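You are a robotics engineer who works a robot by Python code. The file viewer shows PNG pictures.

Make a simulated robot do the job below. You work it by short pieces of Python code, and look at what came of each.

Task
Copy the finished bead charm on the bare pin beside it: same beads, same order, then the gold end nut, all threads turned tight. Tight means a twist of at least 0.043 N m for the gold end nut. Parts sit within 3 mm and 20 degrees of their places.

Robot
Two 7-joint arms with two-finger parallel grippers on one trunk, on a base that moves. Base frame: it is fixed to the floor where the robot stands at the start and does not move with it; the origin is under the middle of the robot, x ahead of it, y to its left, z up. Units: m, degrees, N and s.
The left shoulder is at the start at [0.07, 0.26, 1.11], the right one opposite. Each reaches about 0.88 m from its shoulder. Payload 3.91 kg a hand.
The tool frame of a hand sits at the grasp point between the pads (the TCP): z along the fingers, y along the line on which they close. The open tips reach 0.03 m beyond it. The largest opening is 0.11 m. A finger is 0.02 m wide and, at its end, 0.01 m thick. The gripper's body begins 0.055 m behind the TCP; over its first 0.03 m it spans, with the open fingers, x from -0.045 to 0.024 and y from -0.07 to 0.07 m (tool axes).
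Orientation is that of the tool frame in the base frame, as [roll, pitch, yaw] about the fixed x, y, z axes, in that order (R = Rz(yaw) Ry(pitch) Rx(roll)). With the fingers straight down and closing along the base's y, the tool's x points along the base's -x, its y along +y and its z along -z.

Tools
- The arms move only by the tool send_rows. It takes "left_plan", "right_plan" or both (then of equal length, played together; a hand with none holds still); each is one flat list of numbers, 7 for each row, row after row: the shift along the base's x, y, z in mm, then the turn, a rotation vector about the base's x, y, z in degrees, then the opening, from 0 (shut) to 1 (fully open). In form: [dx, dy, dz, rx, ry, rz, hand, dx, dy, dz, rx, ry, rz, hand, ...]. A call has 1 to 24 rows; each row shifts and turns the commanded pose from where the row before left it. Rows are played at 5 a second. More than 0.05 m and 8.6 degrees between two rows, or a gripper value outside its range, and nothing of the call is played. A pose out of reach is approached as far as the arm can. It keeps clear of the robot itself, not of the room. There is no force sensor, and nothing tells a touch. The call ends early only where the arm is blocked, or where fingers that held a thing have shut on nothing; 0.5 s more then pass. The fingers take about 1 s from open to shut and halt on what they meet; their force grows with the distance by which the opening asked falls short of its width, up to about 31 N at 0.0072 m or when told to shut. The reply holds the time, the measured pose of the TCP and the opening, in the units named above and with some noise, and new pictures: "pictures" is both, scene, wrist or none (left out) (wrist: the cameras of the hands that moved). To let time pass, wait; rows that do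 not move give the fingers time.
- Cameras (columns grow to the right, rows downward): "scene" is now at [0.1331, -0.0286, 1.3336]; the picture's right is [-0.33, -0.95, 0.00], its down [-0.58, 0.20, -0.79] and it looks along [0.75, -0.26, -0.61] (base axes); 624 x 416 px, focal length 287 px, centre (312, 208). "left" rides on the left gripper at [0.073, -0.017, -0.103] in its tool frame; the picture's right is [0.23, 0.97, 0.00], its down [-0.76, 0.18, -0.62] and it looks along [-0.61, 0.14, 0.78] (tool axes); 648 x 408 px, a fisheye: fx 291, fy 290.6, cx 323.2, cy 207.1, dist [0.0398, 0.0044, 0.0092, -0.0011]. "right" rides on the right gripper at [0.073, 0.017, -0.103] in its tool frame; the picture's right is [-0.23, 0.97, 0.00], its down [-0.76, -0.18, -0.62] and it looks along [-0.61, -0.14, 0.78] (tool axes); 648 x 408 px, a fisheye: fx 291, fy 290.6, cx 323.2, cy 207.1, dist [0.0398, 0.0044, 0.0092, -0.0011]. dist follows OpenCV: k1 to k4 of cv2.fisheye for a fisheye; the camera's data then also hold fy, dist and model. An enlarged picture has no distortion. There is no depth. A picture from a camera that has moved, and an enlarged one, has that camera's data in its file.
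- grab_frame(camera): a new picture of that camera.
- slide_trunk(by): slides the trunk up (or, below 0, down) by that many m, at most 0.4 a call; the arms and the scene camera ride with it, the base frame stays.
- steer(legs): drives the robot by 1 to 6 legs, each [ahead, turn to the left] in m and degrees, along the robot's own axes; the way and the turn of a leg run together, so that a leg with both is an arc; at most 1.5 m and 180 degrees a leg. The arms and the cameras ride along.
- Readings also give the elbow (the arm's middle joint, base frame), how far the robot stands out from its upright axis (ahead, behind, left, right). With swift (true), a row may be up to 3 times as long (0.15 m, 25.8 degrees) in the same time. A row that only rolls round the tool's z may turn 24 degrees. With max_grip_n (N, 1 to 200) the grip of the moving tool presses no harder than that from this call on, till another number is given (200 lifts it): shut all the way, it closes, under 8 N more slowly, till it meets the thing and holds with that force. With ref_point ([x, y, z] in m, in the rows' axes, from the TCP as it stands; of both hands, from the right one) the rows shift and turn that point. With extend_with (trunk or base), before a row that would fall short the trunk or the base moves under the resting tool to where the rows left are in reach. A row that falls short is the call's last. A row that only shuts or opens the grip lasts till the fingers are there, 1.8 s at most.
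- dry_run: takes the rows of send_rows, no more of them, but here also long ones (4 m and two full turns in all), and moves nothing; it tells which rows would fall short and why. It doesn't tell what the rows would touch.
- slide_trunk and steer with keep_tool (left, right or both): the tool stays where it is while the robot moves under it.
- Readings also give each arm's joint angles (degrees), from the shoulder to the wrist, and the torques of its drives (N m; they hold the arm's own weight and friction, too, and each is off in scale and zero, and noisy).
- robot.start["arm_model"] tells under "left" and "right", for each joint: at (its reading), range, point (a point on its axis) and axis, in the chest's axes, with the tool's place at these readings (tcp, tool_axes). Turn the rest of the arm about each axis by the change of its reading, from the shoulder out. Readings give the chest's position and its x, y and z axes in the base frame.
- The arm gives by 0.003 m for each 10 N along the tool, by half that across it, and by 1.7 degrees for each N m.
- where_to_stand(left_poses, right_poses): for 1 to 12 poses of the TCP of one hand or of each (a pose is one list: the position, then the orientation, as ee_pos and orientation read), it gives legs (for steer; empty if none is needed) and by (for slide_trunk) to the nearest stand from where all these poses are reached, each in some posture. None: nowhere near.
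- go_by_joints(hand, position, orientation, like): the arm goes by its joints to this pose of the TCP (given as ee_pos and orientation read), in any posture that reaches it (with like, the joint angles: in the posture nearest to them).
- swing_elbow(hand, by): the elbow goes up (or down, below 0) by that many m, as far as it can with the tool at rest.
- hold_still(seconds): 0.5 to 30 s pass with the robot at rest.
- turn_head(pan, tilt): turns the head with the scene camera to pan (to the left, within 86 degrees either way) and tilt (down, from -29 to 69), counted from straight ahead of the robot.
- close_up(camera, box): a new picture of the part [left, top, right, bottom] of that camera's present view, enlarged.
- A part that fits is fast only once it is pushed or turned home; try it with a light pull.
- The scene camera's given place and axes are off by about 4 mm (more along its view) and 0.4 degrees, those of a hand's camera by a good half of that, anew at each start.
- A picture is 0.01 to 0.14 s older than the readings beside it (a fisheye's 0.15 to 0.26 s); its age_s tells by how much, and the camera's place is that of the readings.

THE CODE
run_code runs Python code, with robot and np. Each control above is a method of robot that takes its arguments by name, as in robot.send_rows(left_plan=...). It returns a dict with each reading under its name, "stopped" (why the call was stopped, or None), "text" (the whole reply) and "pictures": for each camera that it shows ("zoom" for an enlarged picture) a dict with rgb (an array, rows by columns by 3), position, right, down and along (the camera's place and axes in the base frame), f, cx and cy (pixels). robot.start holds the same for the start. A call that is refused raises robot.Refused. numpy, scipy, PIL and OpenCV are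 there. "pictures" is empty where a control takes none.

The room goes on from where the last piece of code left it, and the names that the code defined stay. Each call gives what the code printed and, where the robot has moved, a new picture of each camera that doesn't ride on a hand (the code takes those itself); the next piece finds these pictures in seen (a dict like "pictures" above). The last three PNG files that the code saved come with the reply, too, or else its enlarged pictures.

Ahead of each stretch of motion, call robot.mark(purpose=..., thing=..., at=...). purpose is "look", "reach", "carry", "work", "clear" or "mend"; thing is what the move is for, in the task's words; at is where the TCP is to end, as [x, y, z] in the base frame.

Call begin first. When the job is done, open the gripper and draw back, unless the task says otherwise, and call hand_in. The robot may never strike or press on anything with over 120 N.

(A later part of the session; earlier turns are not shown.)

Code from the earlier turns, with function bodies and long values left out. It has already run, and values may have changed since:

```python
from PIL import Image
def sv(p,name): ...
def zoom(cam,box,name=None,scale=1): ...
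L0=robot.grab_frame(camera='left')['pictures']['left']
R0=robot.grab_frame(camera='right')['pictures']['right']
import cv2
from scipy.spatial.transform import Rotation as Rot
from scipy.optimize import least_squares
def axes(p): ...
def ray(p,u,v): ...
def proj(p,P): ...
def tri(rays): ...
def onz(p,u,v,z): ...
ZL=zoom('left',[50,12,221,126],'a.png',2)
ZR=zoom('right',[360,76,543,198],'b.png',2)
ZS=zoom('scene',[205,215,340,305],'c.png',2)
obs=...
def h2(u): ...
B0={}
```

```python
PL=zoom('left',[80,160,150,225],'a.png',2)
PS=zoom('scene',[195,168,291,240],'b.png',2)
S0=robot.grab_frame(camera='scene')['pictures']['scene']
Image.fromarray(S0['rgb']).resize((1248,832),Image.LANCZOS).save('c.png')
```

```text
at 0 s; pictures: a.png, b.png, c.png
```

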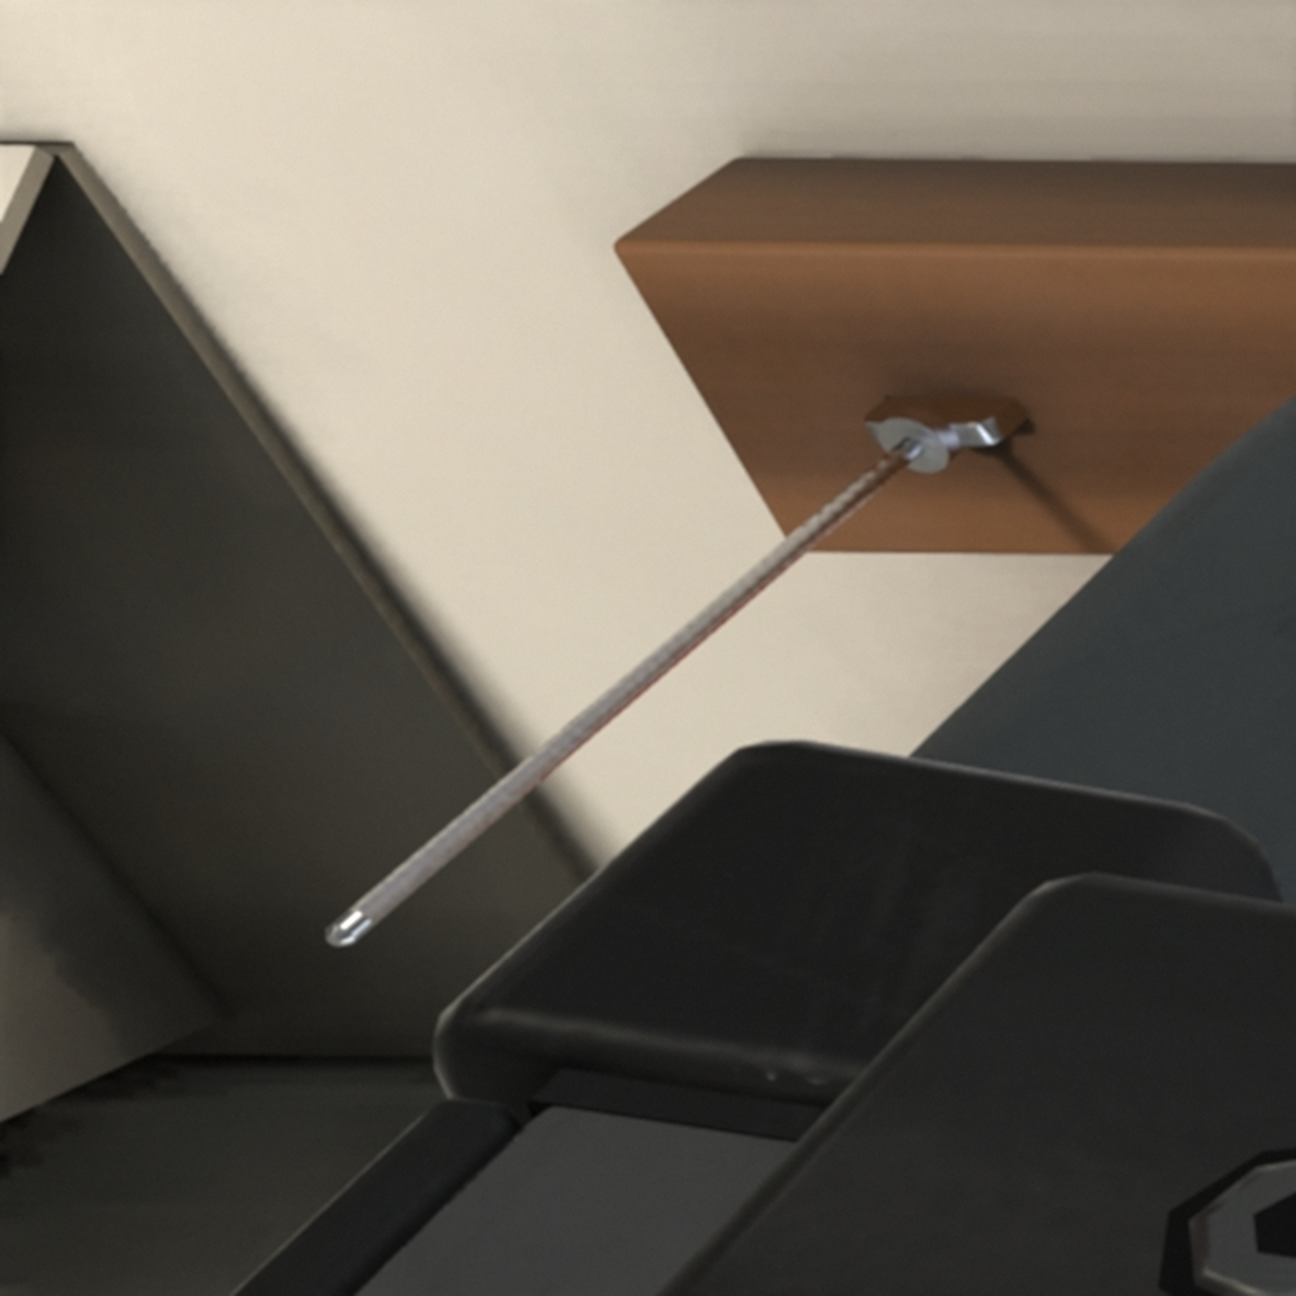

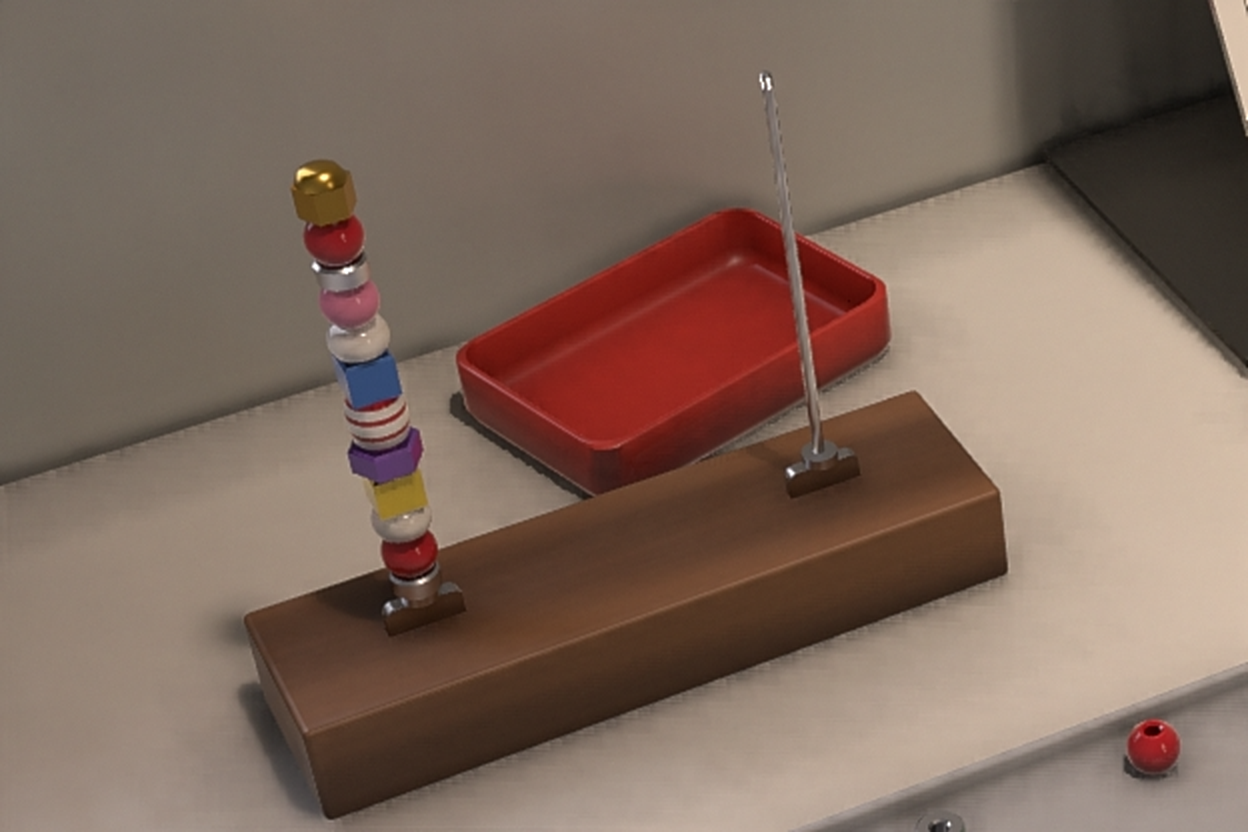

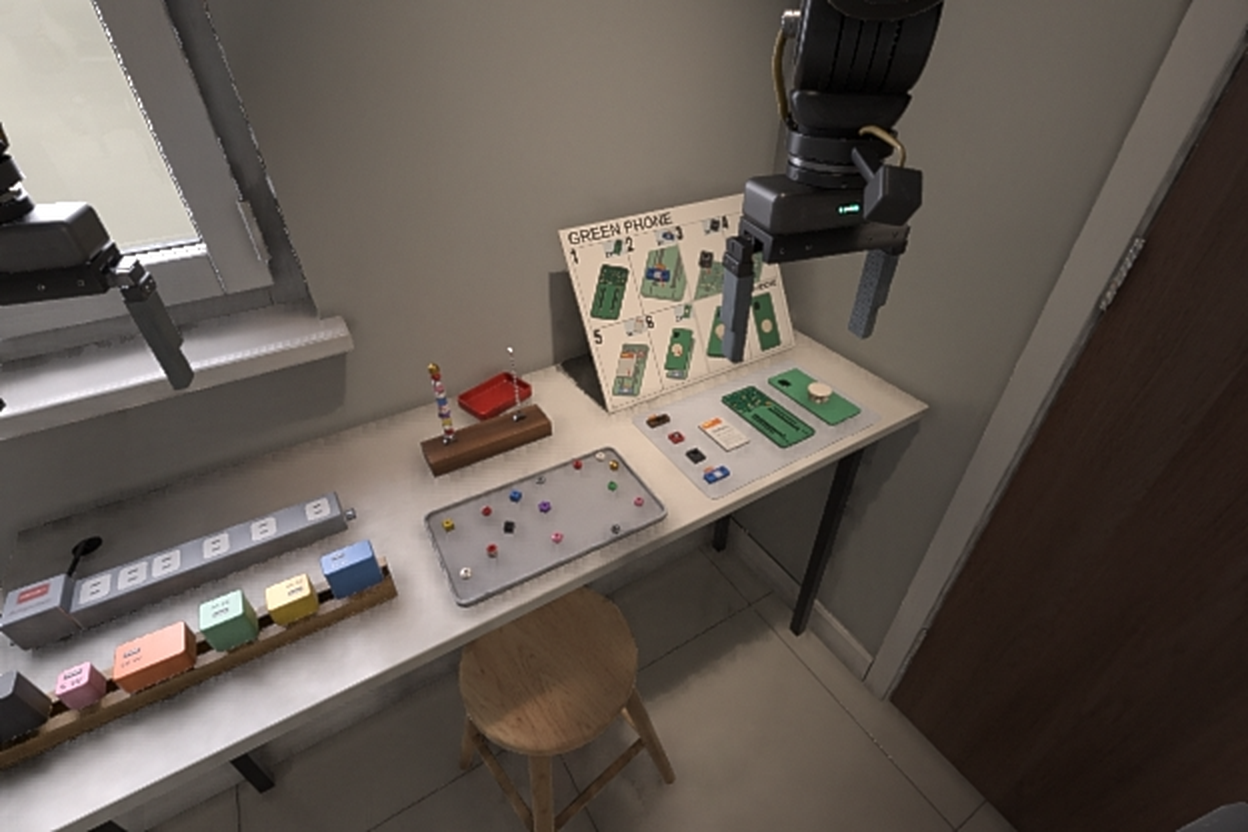

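```python
tip,e=tri([ray(PL,*h2((334,937))),ray(PS,*h2((765,73)))]);print('tip',tip,e)
pb,e=tri([ray(PL,*h2((912,446))),ray(PS,*h2((818,451)))]);print('base',pb,e)
print('blockcorner top',tri([ray(PL,*h2((617,243))),ray(PS,*h2((998,490)))]))
print('blockcorner bot',tri([ray(PL,*h2((738,158))),ray(PS,*h2((1006,572)))]))
print('model base',onz(PS,*h2((416,597)),pb[2]))
zt=0.752
for n,u in dict(blockL=(329,818),blockR=(1006,572)).items(): print(n,onz(PS,*h2(u),zt))
for n,u,z in [('edge',(100,815),zt),('edge',(926,407),zt),('wall',(560,365),zt),('wall',(300,445),zt),('card',(610,412),zt),('stool leg',(672,780),0),('stool leg',(465,768),0),('seat front',(560,752),.45),('seat l',(460,680),.45),('seat r',(637,660),.45),('deskleg',(797,632),0),('deskleg',(268,790),0),('rwall',(870,680),0),('rwall',(1030,830),0)]:
    print(n,onz(S0,*h2(u),z))
print('stool legs R cam',onz(R0,*h2((668,97)),0),onz(R0,*h2((798,15)),0))
print('card top',tri([ray(L0,*h2((92,588))),ray(S0,*h2((558,230)))]))
poses=[[*(B0[k][:2]),0.785,180,0,180] for k in ('whiteA','yellow','silverB','whiteB','pinkball')]+[[tip[0],tip[1],z,180,0,y] for z in(0.90,1.0) for y in (180,120,-120)]
print(robot.where_to_stand(right_poses=poses)['text'])
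print(robot.where_to_stand(left_poses=poses)['text'])
```

```text
tip [ 0.8619 -0.1065  0.9067] [0.00011265713574463495, 0.00011265713574482085]
base [ 0.8623 -0.1065  0.7878] [0.0002841792307182358, 0.0002841792307184586]
blockcorner top (array([ 0.8436, -0.1509,  0.7761]), [0.000982051519043388, 0.0009820515190435124])
blockcorner bot (array([ 0.8434, -0.1509,  0.7476]), [0.0007823061327115968, 0.0007823061327118348])
model base [0.8351 0.0024 0.7878]
blockL [0.7993 0.0337 0.752 ]
blockR [ 0.8392 -0.1504  0.752 ]
edge [0.4578 0.344  0.752 ]
edge [ 0.707  -0.7675  0.752 ]
wall [ 1.0383 -0.212   0.752 ]
wall [0.9444 0.2276 0.752 ]
card [ 0.8682 -0.256   0.752 ]
stool leg [ 0.5632 -0.2816  0.    ]
stool leg [ 0.7272  0.1246 -0.    ]
seat front [ 0.5037 -0.0584  0.45  ]
seat l [0.6586 0.0655 0.45  ]
seat r [ 0.599  -0.2105  0.45  ]
deskleg [ 0.7742 -0.7162  0.    ]
deskleg [0.8174 0.5138 0.    ]
rwall [ 0.6079 -0.8114  0.    ]
rwall [ 0.2521 -0.9131  0.    ]
stool legs R cam [ 0.5702 -0.275   0.    ] [0.4529 0.0106 0.    ]
card top (array([ 1.0079, -0.2199,  1.0161]), [0.0013129516134701312, 0.0013129516134701103])
legs: [[0.0, 26.6], [0.1677, 0.0], [0.0, 3.4]]
by: 0.0
legs: [[0.0, -45.0], [0.1061, 0.0], [0.0, -15.0]]
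by: 0.0
at 0 s; pictures: scene
```

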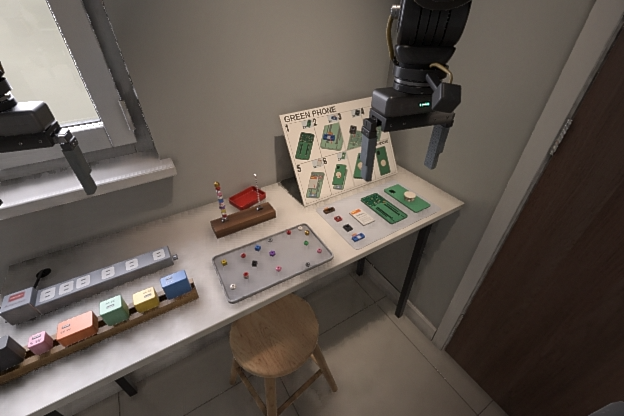

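```python
robot.mark(purpose='look',thing='floor between base and stool',at=[0.476,-0.295,1.126])
r=robot.turn_head(pan=-19,tilt=69); S1=r['pictures']['scene']
Image.fromarray(S1['rgb']).resize((1248,832),Image.LANCZOS).save('a.png')
print(r['text']); print({k:v for k,v in S1.items() if k!='rgb'})
```

```text
clock: 1.4
left_ee_pos: [0.5877, 0.2356, 1.1196]
left_orientation: [180.0, 0.0, 180.0]
left_finger_gap: 0.1103
left_joint angles: [134.0, 13.4, -129.2, 69.5, -83.6, 48.4, 133.6]
left_joint torques: [22.28, -1.68, 5.44, -3.86, -0.29, -0.11, -0.01]
left_elbow: [0.3529, 0.3246, 1.3567]
right_ee_pos: [0.4759, -0.295, 1.1263]
right_orientation: [179.9, 0.0, -180.0]
right_finger_gap: 0.11
right_joint angles: [144.4, 33.0, -122.1, 102.4, -83.6, 42.9, 148.8]
right_joint torques: [11.2, -3.28, 7.64, -5.99, 0.03, 0.09, 0.11]
right_elbow: [0.2777, -0.447, 1.3691]
trunk travel left (down, up): [-0.62, 0.32]
robot x, y, heading: [-0.0002, 0.0008, 0.1]
stands out: [0.641, 0.284, 0.408, 0.524]
chest position: [0.0006, 0.0, 1.1101]
chest axes: [[1.0, 0.0, -0.0002], [0.0, 1.0, 0.0001], [0.0002, -0.0001, 1.0]]
head pan, tilt: [-19.0, 68.7]
{'position': array([ 0.1036, -0.0184,  1.2935]), 'right': array([-0.3255, -0.9455,  0.    ]), 'down': array([-0.881 ,  0.3033, -0.3632]), 'along': array([ 0.3434, -0.1182, -0.9317]), 'f': 287.3, 'cx': 312.0, 'cy': 208.0, 'age_s': 0.044}
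at 1 s; pictures: scene, a.png
```

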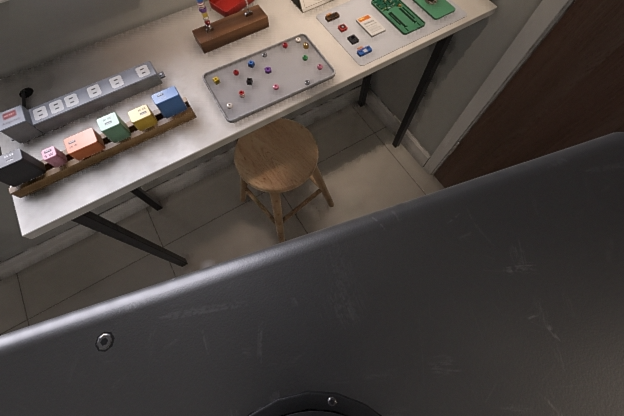

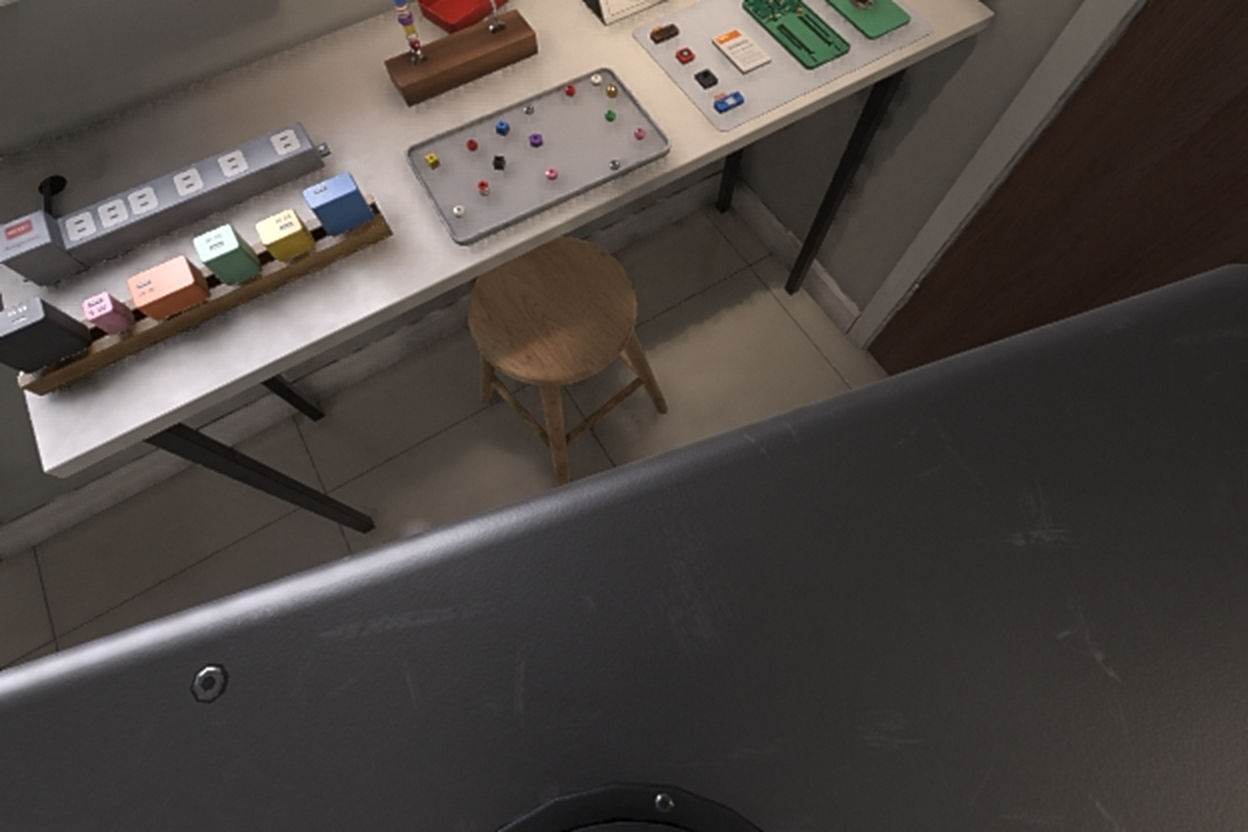

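```python
AM=robot.start['arm_model']
def fk(side,q):
    m=AM[side]; R=np.eye(3); t=np.zeros(3); pts=[]
    for i in range(7):
        a=np.array(m['axis'][i]);a=a/np.linalg.norm(a); p=np.array(m['point'][i])
        pts.append(R@p+t)
        Ri=Rot.from_rotvec(a*np.radians(q[i]-m['at'][i])).as_matrix()
        t=R@(p-Ri@p)+t; R=R@Ri
    return R@np.array(m['tcp'])+t, R@np.array(m['tool_axes']).T, np.array(pts)
q=np.array(AM['right']['at'])
for e in (2,20,40,60,80,100,120,144):
    qq=q.copy();qq[3]=e;P,R,pts=fk('right',qq);print(e,np.linalg.norm(pts[5]-pts[1]))
def stand(legs):
    x=y=h=0
    for a,t in legs:
        x+=a*np.cos(np.radians(h+t/2));y+=a*np.sin(np.radians(h+t/2));h+=t
    return np.round([x,y,h],3)
for P in ([0.87,-0.107,0.95],[0.9,-0.107,0.95],[0.95,-0.107,0.95],[1.0,-0.107,0.95],[1.03,-0.107,0.95]):
    r=robot.where_to_stand(right_poses=[[*P,180,0,180]]);print(P,r.get('legs') and stand(r['legs']),r.get('by'))
for d in (0.8,0.85,0.88,0.92,0.96):
    r=robot.where_to_stand(right_poses=[[d,-0.26,0.95,180,0,180]],left_poses=[[d,0.26,0.95,180,0,180]]);print(d,r.get('legs') and stand(r['legs']),r.get('by'),r['text'])
```

```text
2 0.6247810535362349
20 0.6256083346123237
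40 0.6096264887717358
60 0.5764359106320488
80 0.527290840379208
100 0.464175336783252
120 0.3899940947930275
144 0.29280293168462174
[0.87, -0.107, 0.95] [ 0.15   0.075 30.   ] 0.0
[0.9, -0.107, 0.95] [ 0.225  0.225 15.   ] 0.0
[0.95, -0.107, 0.95] [ 0.225  0.225 30.   ] 0.0
[1.0, -0.107, 0.95] [ 0.225 -0.225 60.   ] 0.0
[1.03, -0.107, 0.95] [ 0.225 -0.225 90.   ] 0.0
0.8 [ 0.225 -0.225  0.   ] 0.0 legs: [[0.0, -45.0], [0.3182, 0.0], [0.0, 45.0]]
by: 0.0
0.85 [ 0.225 -0.225  0.   ] 0.0 legs: [[0.0, -45.0], [0.3182, 0.0], [0.0, 45.0]]
by: 0.0
0.88 None None legs: None
by: None
0.92 None None legs: None
by: None
0.96 None None legs: None
by: None
at 1 s; pictures: scene
```

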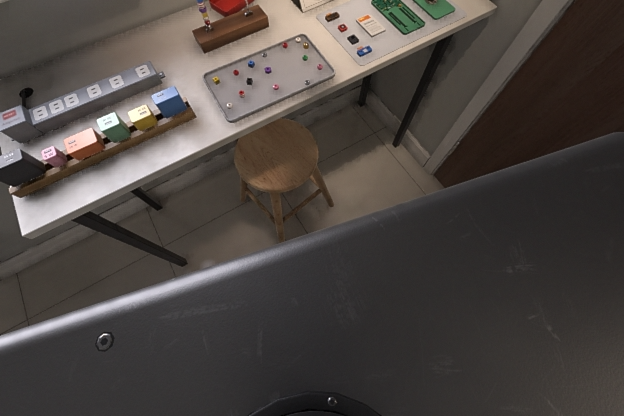

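```python
def Rtool(psi): return Rot.from_euler('xyz',[180,0,180+psi],degrees=True).as_matrix()
lo,hi=np.array(AM['right']['range']).T
def ik(P,psi,st,zc,q0,w=1e-4):
    Rb=Rot.from_euler('z',st[2],degrees=True).as_matrix()
    Pc=Rb.T@(np.array(P)-[st[0],st[1],zc]); Rc=Rb.T@Rtool(psi)
    def f(q):
        p,R,_=fk('right',q); return np.r_[(p-Pc)*10,Rot.from_matrix(R@Rc.T).as_rotvec(),w*(q-q0)[:6]]
    l=lo.copy();h=hi.copy();l[6]=-400;h[6]=400
    s=least_squares(f,np.clip(q0,l+.1,h-.1),bounds=(l,h)); return s.x,np.linalg.norm(s.fun[:6])
q0=np.array(AM['right']['at'])
for st,zc in (((0.112,0.036,36),1.11),((0.112,0.036,36),1.19),((0.115,0.03,30),1.15)):
    print(st,zc)
    for n,P in dict(whiteA=[.603,.014,.785],yellow=[.686,.028,.785],silverB=[.613,-.177,.785],whiteB=[.754,-.2,.785],stripeHi=[.63,-.02,.88],pinlo=[.862,-.107,.88],pinhi=[.862,-.107,.97]).items():
        q,e=ik(P,12.6,st,zc,q0);print('  ',n,np.round(q),round(e,4))
```

```text
(0.112, 0.036, 36) 1.11
   whiteA [ 106.   44. -130.  131.  -60.  -10.  194.] 0.0001
   yellow [ 107.   45. -132.  114.  -58.   -0.  178.] 0.0
   silverB [ 123.   84. -143.  136.  -73.  -12.  162.] 0.0001
   whiteB [ 122.   76. -144.  104.  -66.    2.  138.] 0.0
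   stripeHi [ 123.   53. -129.  134.  -68.    6.  189.] 0.0
   pinlo [ 120.   54. -140.   79.  -69.   22.  135.] 0.0
   pinhi [ 130.   51. -142.   76.  -78.   28.  130.] 0.0
(0.112, 0.036, 36) 1.19
   whiteA [  94.   42. -133.  123.  -53.  -18.  187.] 0.0001
   yellow [  96.   42. -134.  107.  -51.   -6.  174.] 0.0001
   silverB [ 105.   77. -147.  127.  -52.  -21.  154.] 0.0001
   whiteB [ 106.   72. -145.   98.  -50.   -0.  137.] 0.0
   stripeHi [ 111.   51. -133.  130.  -62.   -6.  186.] 0.0001
   pinlo [ 109.   54. -139.   77.  -60.   18.  137.] 0.0
   pinhi [ 121.   54. -140.   79.  -70.   22.  135.] 0.0
(0.115, 0.03, 30) 1.15
   whiteA [  99.   34. -129.  122.  -57.  -11.  190.] 0.0001
   yellow [ 100.   34. -130.  105.  -54.   -0.  175.] 0.0
   silverB [ 108.   67. -141.  129.  -58.  -16.  162.] 0.0001
   whiteB [ 108.   63. -141.   99.  -54.    3.  141.] 0.0
   stripeHi [ 114.   42. -128.  127.  -63.    2.  187.] 0.0
   pinlo [ 110.   43. -137.   73.  -63.   23.  137.] 0.0
   pinhi [ 120.   42. -138.   72.  -71.   29.  133.] 0.0
at 1 s; pictures: none, as the robot has not moved
```

```python
robot.mark(purpose='reach',thing='beads in the tray',at=[0.675,0.013,1.126])
r=robot.steer(legs=[[0.12,30]]); print(r['stopped'])
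r=robot.turn_head(pan=-44,tilt=40); print(r['text'])
S2=r['pictures']['scene']
R1=robot.grab_frame(camera='right')['pictures']['right']
Image.fromarray(R1['rgb']).resize((1296,816),Image.LANCZOS).save('a.png')
```

```text
None
clock: 5.2
left_ee_pos: [0.5122, 0.5241, 1.121]
left_orientation: [-179.9, 0.0, -150.7]
left_finger_gap: 0.1103
left_joint angles: [134.0, 13.3, -129.2, 69.4, -83.8, 48.5, 133.4]
left_joint torques: [22.6, -2.03, 5.47, -3.72, -0.2, -0.12, 0.05]
left_elbow: [0.2639, 0.4857, 1.353]
right_ee_pos: [0.6743, 0.0047, 1.125]
right_orientation: [-180.0, -0.1, -150.6]
right_finger_gap: 0.11
right_joint angles: [144.4, 33.0, -122.1, 102.4, -83.7, 42.9, 148.7]
right_joint torques: [11.46, -3.55, 7.52, -5.95, 0.05, 0.11, 0.11]
right_elbow: [0.5753, -0.2209, 1.3682]
trunk travel left (down, up): [-0.62, 0.32]
robot x, y, heading: [0.1157, 0.0312, 29.6]
stands out: [0.642, 0.284, 0.408, 0.524]
chest position: [0.1156, 0.031, 1.1106]
chest axes: [[0.8719, 0.4897, -0.0002], [-0.4897, 0.8719, 0.0], [0.0002, 0.0001, 1.0]]
head pan, tilt: [-44.1, 40.1]
at 5 s; pictures: scene, a.png
```

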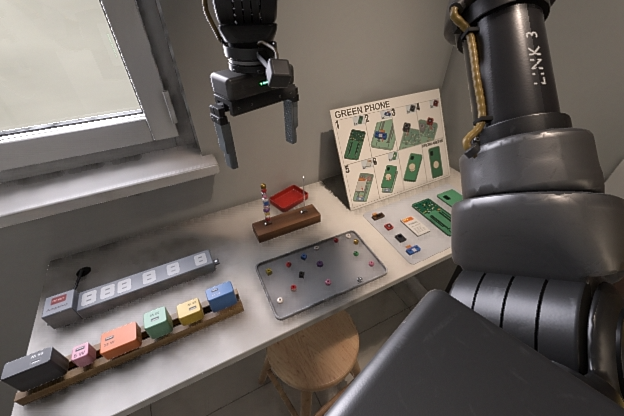

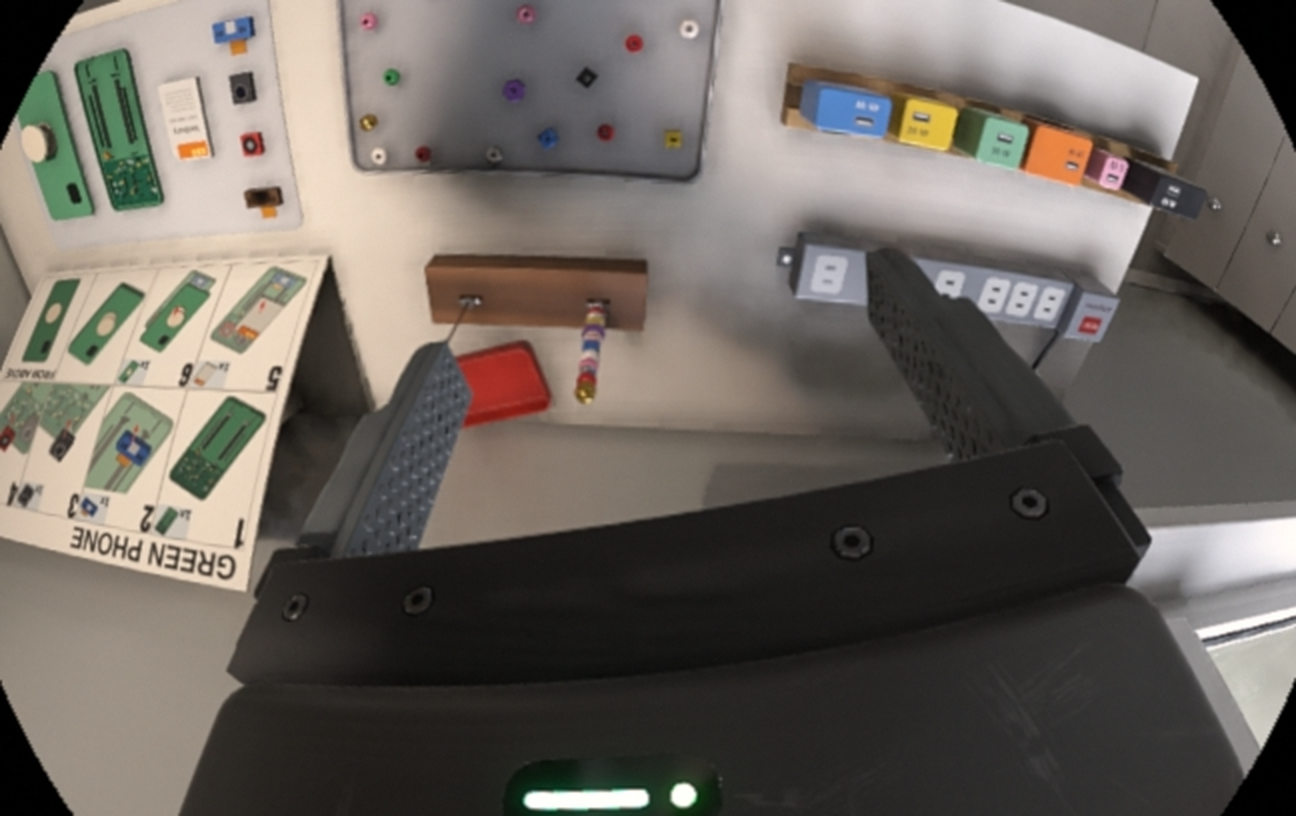

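```python
def meta(p): return {k:v for k,v in p.items() if k in('position','right','down','along','f','cx','cy')}
print(meta(R1)); print(meta(S2))
for i in range(3):
    r=robot.grab_frame(camera='right'); print(r.keys() if i==0 else '', r['text'], meta(r['pictures']['right']))
print(meta(robot.grab_frame(camera='left')['pictures']['left']))
ZR1=zoom('right',[165,0,365,100],'a.png',2)
ZR1m=zoom('right',[262,140,330,208],'b.png',2)
ZS2=zoom('scene',[250,225,394,321],'c.png',2)
print(meta(ZR1),meta(ZR1m))
```

```text
{'position': array([ 0.6037, -0.0165,  1.2278]), 'right': array([-0.2778,  0.9606, -0.0003]), 'down': array([0.7521, 0.2178, 0.622 ]), 'along': array([ 0.5976,  0.1725, -0.7831]), 'f': 291.0, 'cx': 323.2, 'cy': 207.1}
{'position': array([0.2427, 0.0326, 1.3298]), 'right': array([-0.2544, -0.9671,  0.0001]), 'down': array([-0.6227,  0.1637, -0.7651]), 'along': array([ 0.7399, -0.1947, -0.6439]), 'f': 287.3, 'cx': 312.0, 'cy': 208.0}
dict_keys(['stopped', 'text', 'taken', 'pictures']) taken {'position': array([ 0.6037, -0.0165,  1.2278]), 'right': array([-0.2778,  0.9606, -0.0003]), 'down': array([0.7521, 0.2178, 0.622 ]), 'along': array([ 0.5976,  0.1725, -0.7831]), 'f': 291.0, 'cx': 323.2, 'cy': 207.1}
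 taken {'position': array([ 0.6037, -0.0165,  1.2278]), 'right': array([-0.2778,  0.9606, -0.0003]), 'down': array([0.7521, 0.2178, 0.622 ]), 'along': array([ 0.5976,  0.1725, -0.7831]), 'f': 291.0, 'cx': 323.2, 'cy': 207.1}
 taken {'position': array([ 0.6037, -0.0165,  1.2278]), 'right': array([-0.2778,  0.9606, -0.0003]), 'down': array([0.7521, 0.2178, 0.622 ]), 'along': array([ 0.5976,  0.1725, -0.7831]), 'f': 291.0, 'cx': 323.2, 'cy': 207.1}
{'position': array([0.4582, 0.474 , 1.2228]), 'right': array([-0.6748,  0.738 , -0.001 ]), 'down': array([0.5765, 0.5281, 0.6236]), 'along': array([ 0.4607,  0.4203, -0.7817]), 'f': 291.0, 'cx': 323.2, 'cy': 207.1}
{'position': array([ 0.6037, -0.0165,  1.2278]), 'right': array([-0.2778,  0.9606, -0.0003]), 'down': array([0.7521, 0.2178, 0.622 ]), 'along': array([ 0.5976,  0.1725, -0.7831]), 'f': 734.4, 'cx': 522.8, 'cy': 808.4} {'position': array([ 0.6037, -0.0165,  1.2278]), 'right': array([-0.2778,  0.9606, -0.0003]), 'down': array([0.7521, 0.2178, 0.622 ]), 'along': array([ 0.5976,  0.1725, -0.7831]), 'f': 2417.3, 'cx': 557.1, 'cy': 607.3}
at 5 s; pictures: a.png, b.png, c.png
```

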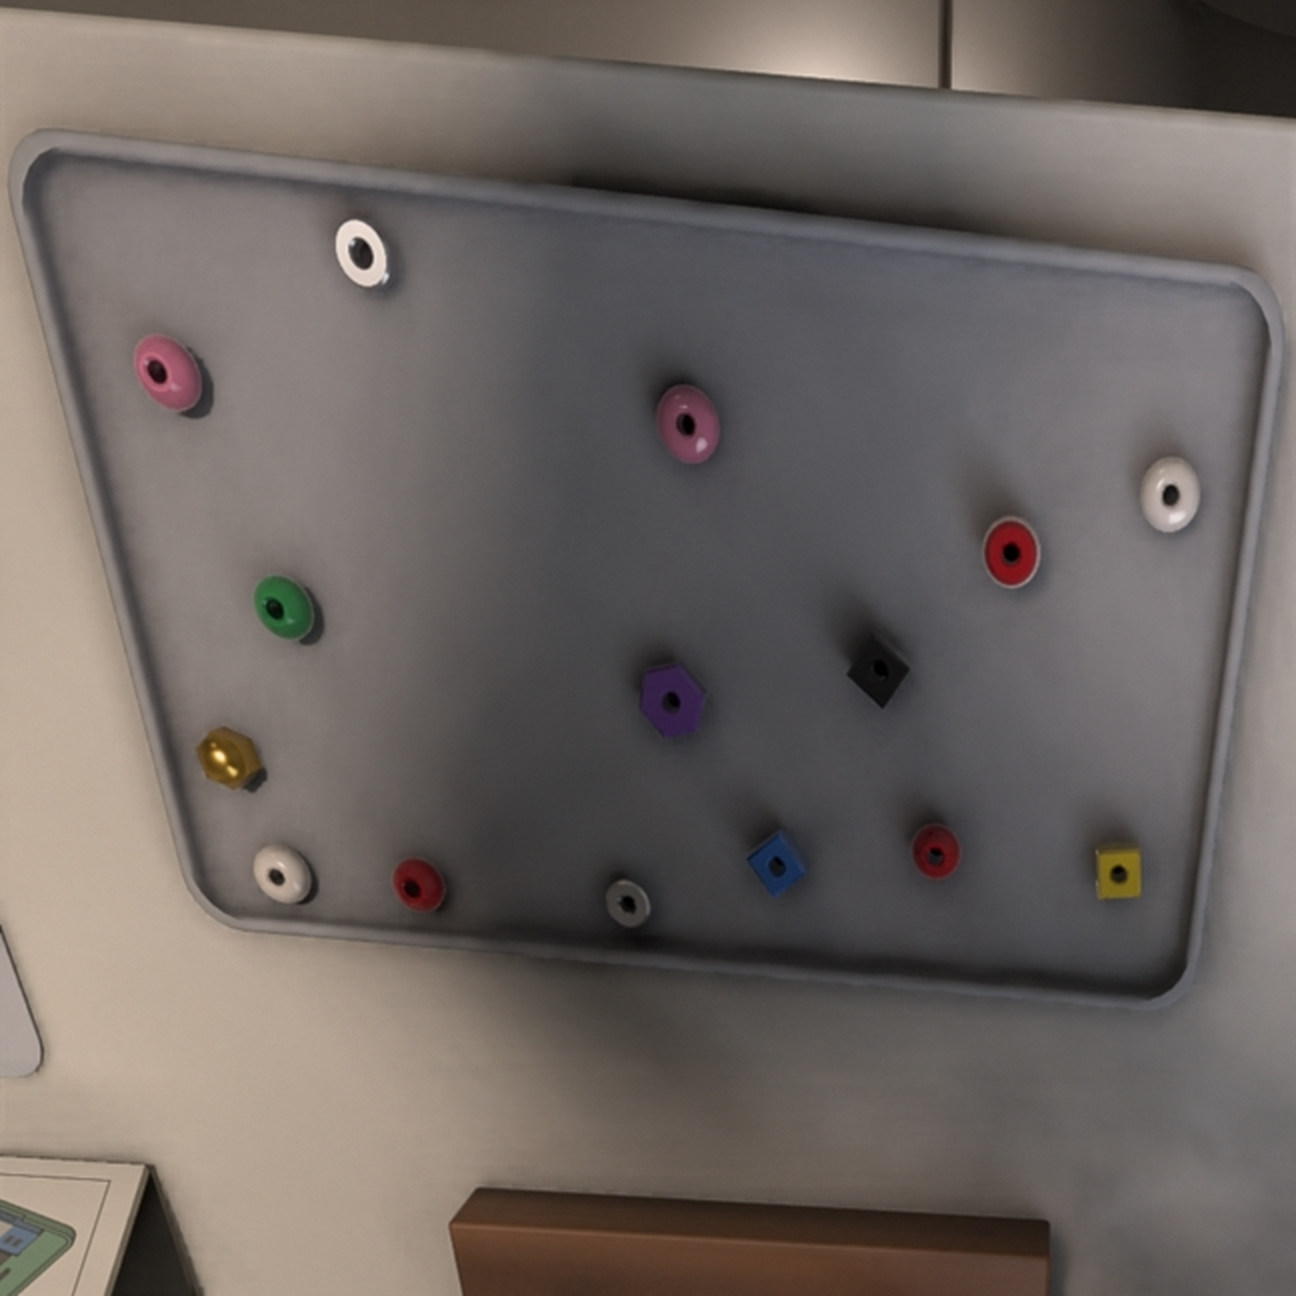

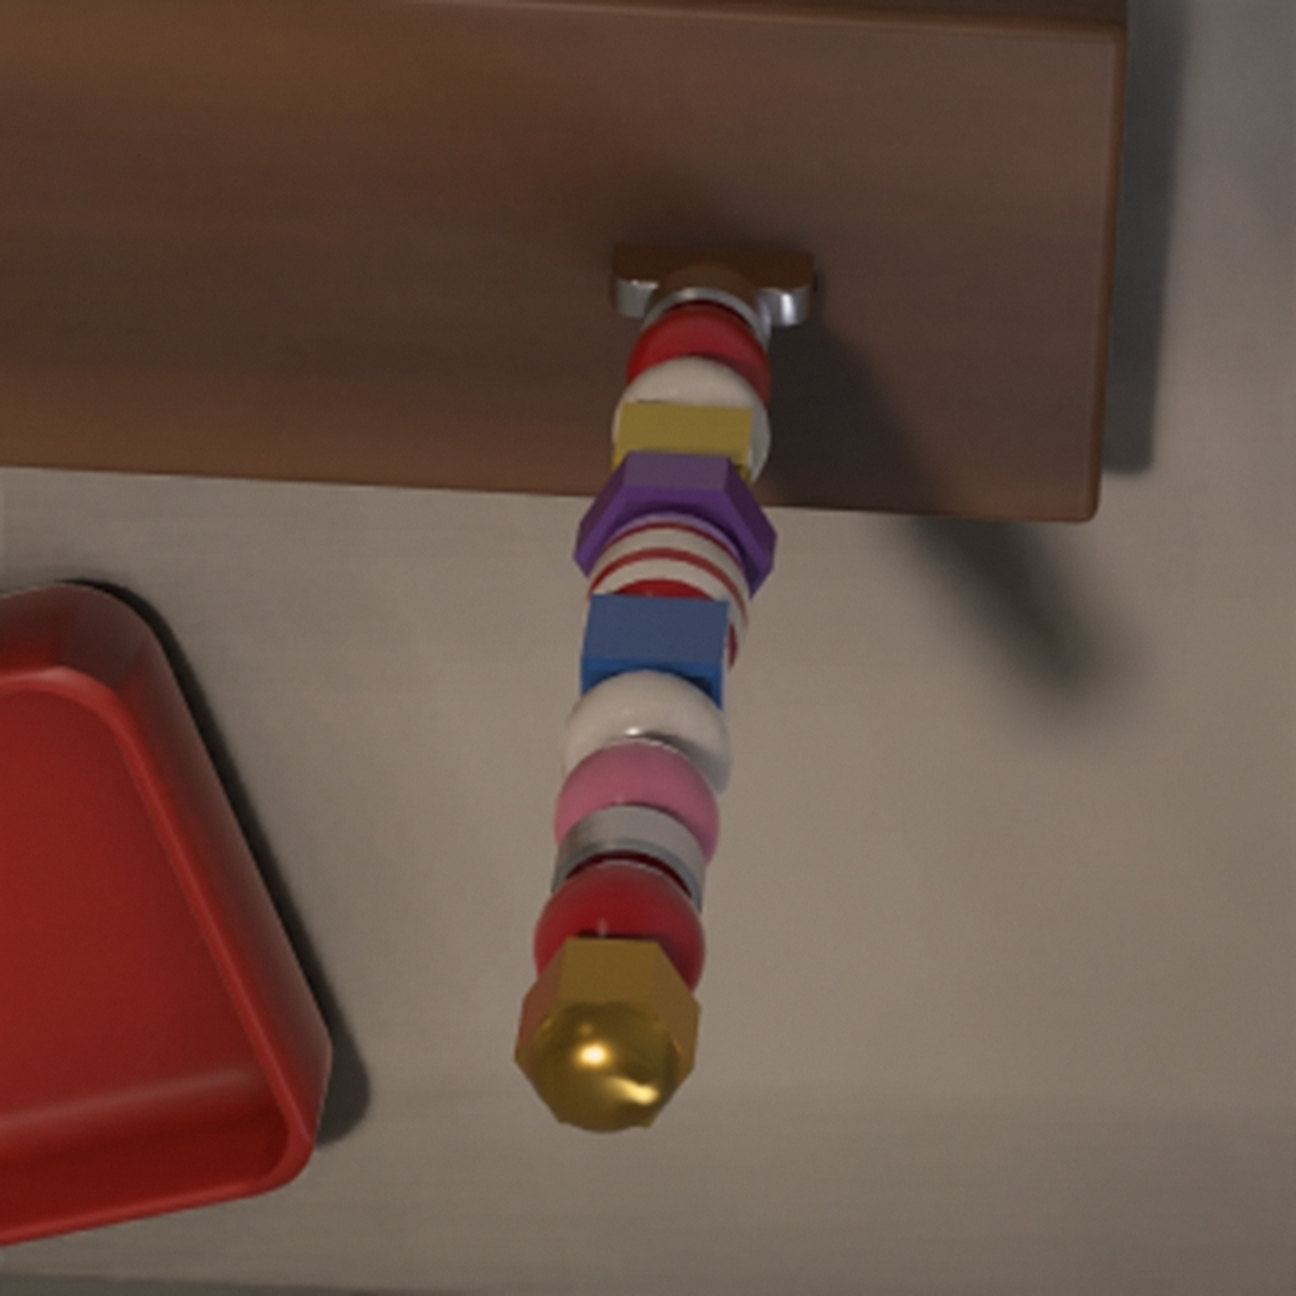

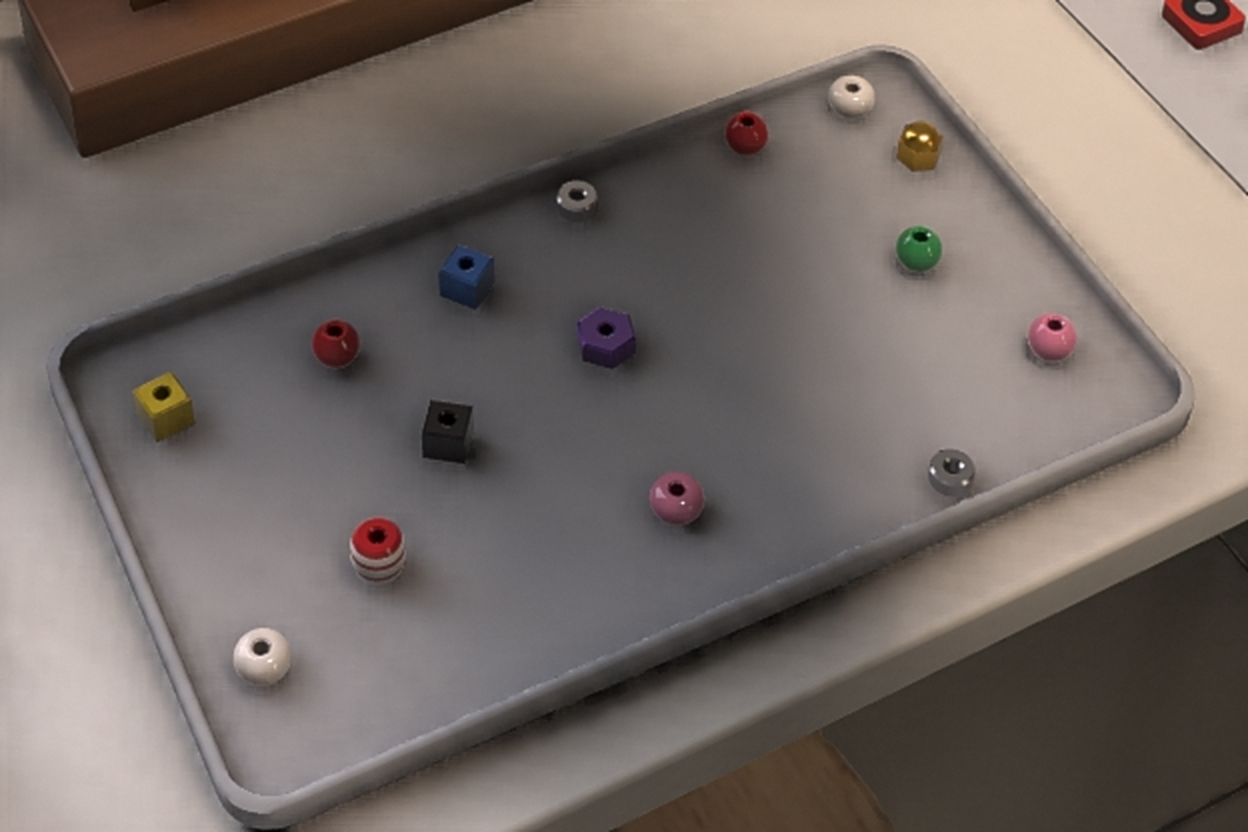

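```python
obs2={ # R1, S2
'whiteA':((1170.5,495),(261,648)),
'stripe':((1011.5,553),(377,536)),
'black':((880,669),(447,419)),
'yellow':((1119,874.5),(162,393)),
'redA':((936,854),(334.5,331)),
'pinkflat':((686,425),(676.5,489)),
'purple':((672,702),(605.5,329.5)),
'blue':((777,866),(465.5,263.5)),
'silverA':((627,904),(577,194)),
'silverB':((360,254),(952,466)),
'pinkball':((156,371),(1054,324.5)),
'green':((275,609),(920.5,236.5)),
'redB':((412,888),(747,121)),
'whiteB':((277,877),(852,88)),
}
OB=[] # (cam, pic, name, uv, sigma_px)
for k,o in obs.items():
    for c,p,u in zip('LRS',(ZL,ZR,ZS),o):
        if u: OB.append((c,p,k,h2(u),0.5))
for k,o in obs2.items():
    for c,p,u in zip('RS',(ZR1,ZS2),o): OB.append((c,p,k,h2(u),0.5))
for k,a,b in (('tip',(334,937),(765,73)),('pinbase',(912,446),(818,451)),('bc_top',(617,243),(998,490)),('bc_bot',(738,158),(1006,572))):
    OB.append(('L',PL,k,h2(a),1.5));OB.append(('S',PS,k,h2(b),1.0))
OB.append(('R',ZR1,'bc_top',h2((451,1225)),1.));OB.append(('R',ZR1,'bc_bot',h2((477,1189)),1.))
CAL={c:np.zeros(6) for c in 'LRS'}
def corr(p,c,cal=None):
    e=(cal or CAL)[c]; A=axes(p); q=dict(p)
    q['position']=np.array(p['position'])+A.T@e[:3]*1e-3
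    A2=Rot.from_rotvec(np.radians(e[3:6])).as_matrix().T@A
    q['right'],q['down'],q['along']=A2; return q
PT={}
def bundle(extra=None,verbose=True):
    names=sorted({o[2] for o in OB})
    for n in names:
        if n not in PT: PT[n]=tri([ray(corr(o[1],o[0]),*o[3]) for o in OB if o[2]==n])[0]
    x0=np.r_[CAL['L'],CAL['R'],CAL['S'],np.concatenate([PT[n]*1000 for n in names])]
    A=np.array([axes(o[1]) for o in OB]);O=np.array([o[1]['position'] for o in OB])*1000
    ci=np.array(['LRS'.index(o[0]) for o in OB]);ni=np.array([names.index(o[2]) for o in OB])
    F=np.array([o[1]['f'] for o in OB])[:,None];C=np.array([[o[1]['cx'],o[1]['cy']] for o in OB]);U=np.array([o[3] for o in OB]);Sg=np.array([o[4] for o in OB])[:,None]
    def f(x):
        E=x[:18].reshape(3,6);P=x[18:].reshape(-1,3)
        c=np.einsum('nij,nj->ni',A,P[ni]-O)-E[ci,:3]
        Rm=Rot.from_rotvec(np.radians(E[:,3:])).as_matrix()
        c=np.einsum('nji,nj->ni',Rm[ci],c)
        res=((C+F*c[:,:2]/c[:,2:])-U)/Sg
        pr=E/np.array([[2,2,2,.2,.2,.2],[2,2,2,.2,.2,.2],[4,4,6,.4,.4,.4]])
        return np.r_[res.ravel(),pr.ravel(),extra(E,dict(zip(names,P))) if extra else []]
    s=least_squares(f,x0,loss='soft_l1',f_scale=2)
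    sd=np.sqrt(np.diag(np.linalg.inv(s.jac.T@s.jac)))
    for i,c in enumerate('LRS'): CAL[c]=s.x[6*i:6*i+6]; print(c,CAL[c].round(2),sd[6*i:6*i+6].round(2))
    for i,n in enumerate(names):
        PT[n]=s.x[18+3*i:21+3*i]/1000
        if verbose: print(n,PT[n],sd[18+3*i:21+3*i].round(2))
    r=s.fun[:2*len(OB)].reshape(-1,2); print('rms',np.sqrt((r**2).mean()),[(o[0],o[2],e.round(1)) for o,e in zip(OB,r) if np.abs(e).max()>2.5])
bundle()
```

```text
L [ 0.28  2.27 -1.14 -0.16 -0.02 -0.16] [1.17 1.54 1.61 0.13 0.13 0.11]
R [-1.51 -0.77  3.9  -0.13 -0.04  0.09] [1.21 1.44 1.66 0.13 0.11 0.08]
S [-1.52 -1.03 -2.46  0.24 -0.31 -0.02] [1.46 1.78 1.43 0.13 0.13 0.09]
bc_bot [ 0.8417 -0.1446  0.7577] [2.04 1.76 2.33]
bc_top [ 0.8417 -0.1445  0.7859] [2.   1.74 2.25]
black [ 0.6617 -0.0465  0.773 ] [1.41 1.27 1.93]
blue [ 0.7149 -0.0643  0.7729] [1.55 1.38 2.01]
green [ 0.6913 -0.1969  0.7725] [1.57 1.49 1.93]
pinbase [ 0.8594 -0.1004  0.7983] [2.13 1.7  2.32]
pinkball [ 0.6505 -0.2217  0.7729] [1.52 1.47 1.89]
pinkflat [ 0.6261 -0.1018  0.7697] [1.38 1.29 1.88]
purple [ 0.6843 -0.0981  0.7688] [1.49 1.37 1.96]
redA [ 0.6997 -0.0224  0.7732] [1.47 1.3  1.98]
redB [ 0.749  -0.1621  0.7729] [1.66 1.53 2.  ]
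silverA [ 0.738  -0.1043  0.7671] [1.63 1.47 2.04]
silverB [ 0.6163 -0.1775  0.7669] [1.43 1.37 1.87]
stripe [ 0.6284 -0.0199  0.7749] [1.33 1.19 1.91]
tip [ 0.8588 -0.1003  0.9156] [1.96 1.63 2.05]
whiteA [0.6067 0.0149 0.7695] [1.27 1.13 1.92]
whiteB [ 0.7575 -0.1999  0.7697] [1.71 1.6  2.01]
yellow [0.6906 0.0283 0.7728] [1.43 1.23 2.  ]
rms 0.4638425833061185 []
at 5 s; pictures: none, as the robot has not moved
```

```python
M2=zoom('scene',[235,180,301,224],'a.png',2)
print(meta(M2))
pf=proj(corr(S2,'S'),PT['pinkflat']); pbb=proj(corr(S2,'S'),PT['pinkball'])
ims=[]
for k in ('pinkflat','pinkball','whiteA','whiteB','redA','redB'):
    u=proj(corr(S2,'S'),PT[k]-[0,0,.005]); z=zoom('scene',[u[0]-30,u[1]-20,u[0]+30,u[1]+20])
    # rectified view, 20 px per mm
    zc=corr(z,'S'); P=PT[k]-[0,0,.005]; d=P-zc['position']; d/=np.linalg.norm(d); rr=np.cross(d,[0,0,1]);rr/=np.linalg.norm(rr); dn=np.cross(d,rr)
    src=np.float32([proj(zc,P+0.01*(a*rr+b*dn)) for a,b in((-1,-1),(1,-1),(1,1),(-1,1))])
    H=cv2.getPerspectiveTransform(src,np.float32([[0,0],[400,0],[400,400],[0,400]]))
    ims.append(cv2.warpPerspective(z['rgb'],H,(400,400),flags=cv2.INTER_CUBIC))
Image.fromarray(np.vstack([np.hstack(ims[:3]),np.hstack(ims[3:])])).save('b.png')
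def rect(z,c,P,ex,ey,w,h,ppm=20):
    zc=corr(z,c); P=np.array(P);ex=np.array(ex,float);ey=np.array(ey,float)
    src=np.float32([proj(zc,P+0.0005*(a*w*ex+b*h*ey)) for a,b in((-1,-1),(1,-1),(1,1),(-1,1))])
    W,Hh=int(w*ppm),int(h*ppm)
    H=cv2.getPerspectiveTransform(src,np.float32([[0,0],[W,0],[W,Hh],[0,Hh]]))
    return cv2.warpPerspective(z['rgb'],H,(W,Hh),flags=cv2.INTER_CUBIC)
def facing(z,c,P,w,h,ppm=20):
    d=np.array(P)-corr(z,c)['position']; d/=np.linalg.norm(d); rr=np.cross(d,[0,0,1]);rr/=np.linalg.norm(rr); dn=np.cross(d,rr)
    return rect(z,c,P,rr,dn,w,h,ppm)
Pm=np.array([0.8354,0.007,0.885]); d=Pm-S2['position'];print('elev',np.degrees(np.arcsin(-d[2]/np.linalg.norm(d))))
Image.fromarray(facing(M2,'S',Pm,40,60)).save('c.png')
```

```text
{'position': array([0.2427, 0.0326, 1.3298]), 'right': array([-0.2544, -0.9671,  0.0001]), 'down': array([-0.6227,  0.1637, -0.7651]), 'along': array([ 0.7399, -0.1947, -0.6439]), 'f': 2716.3, 'cx': 728.0, 'cy': 264.7}
elev 36.86127708385421
at 5 s; pictures: a.png, b.png, c.png
```

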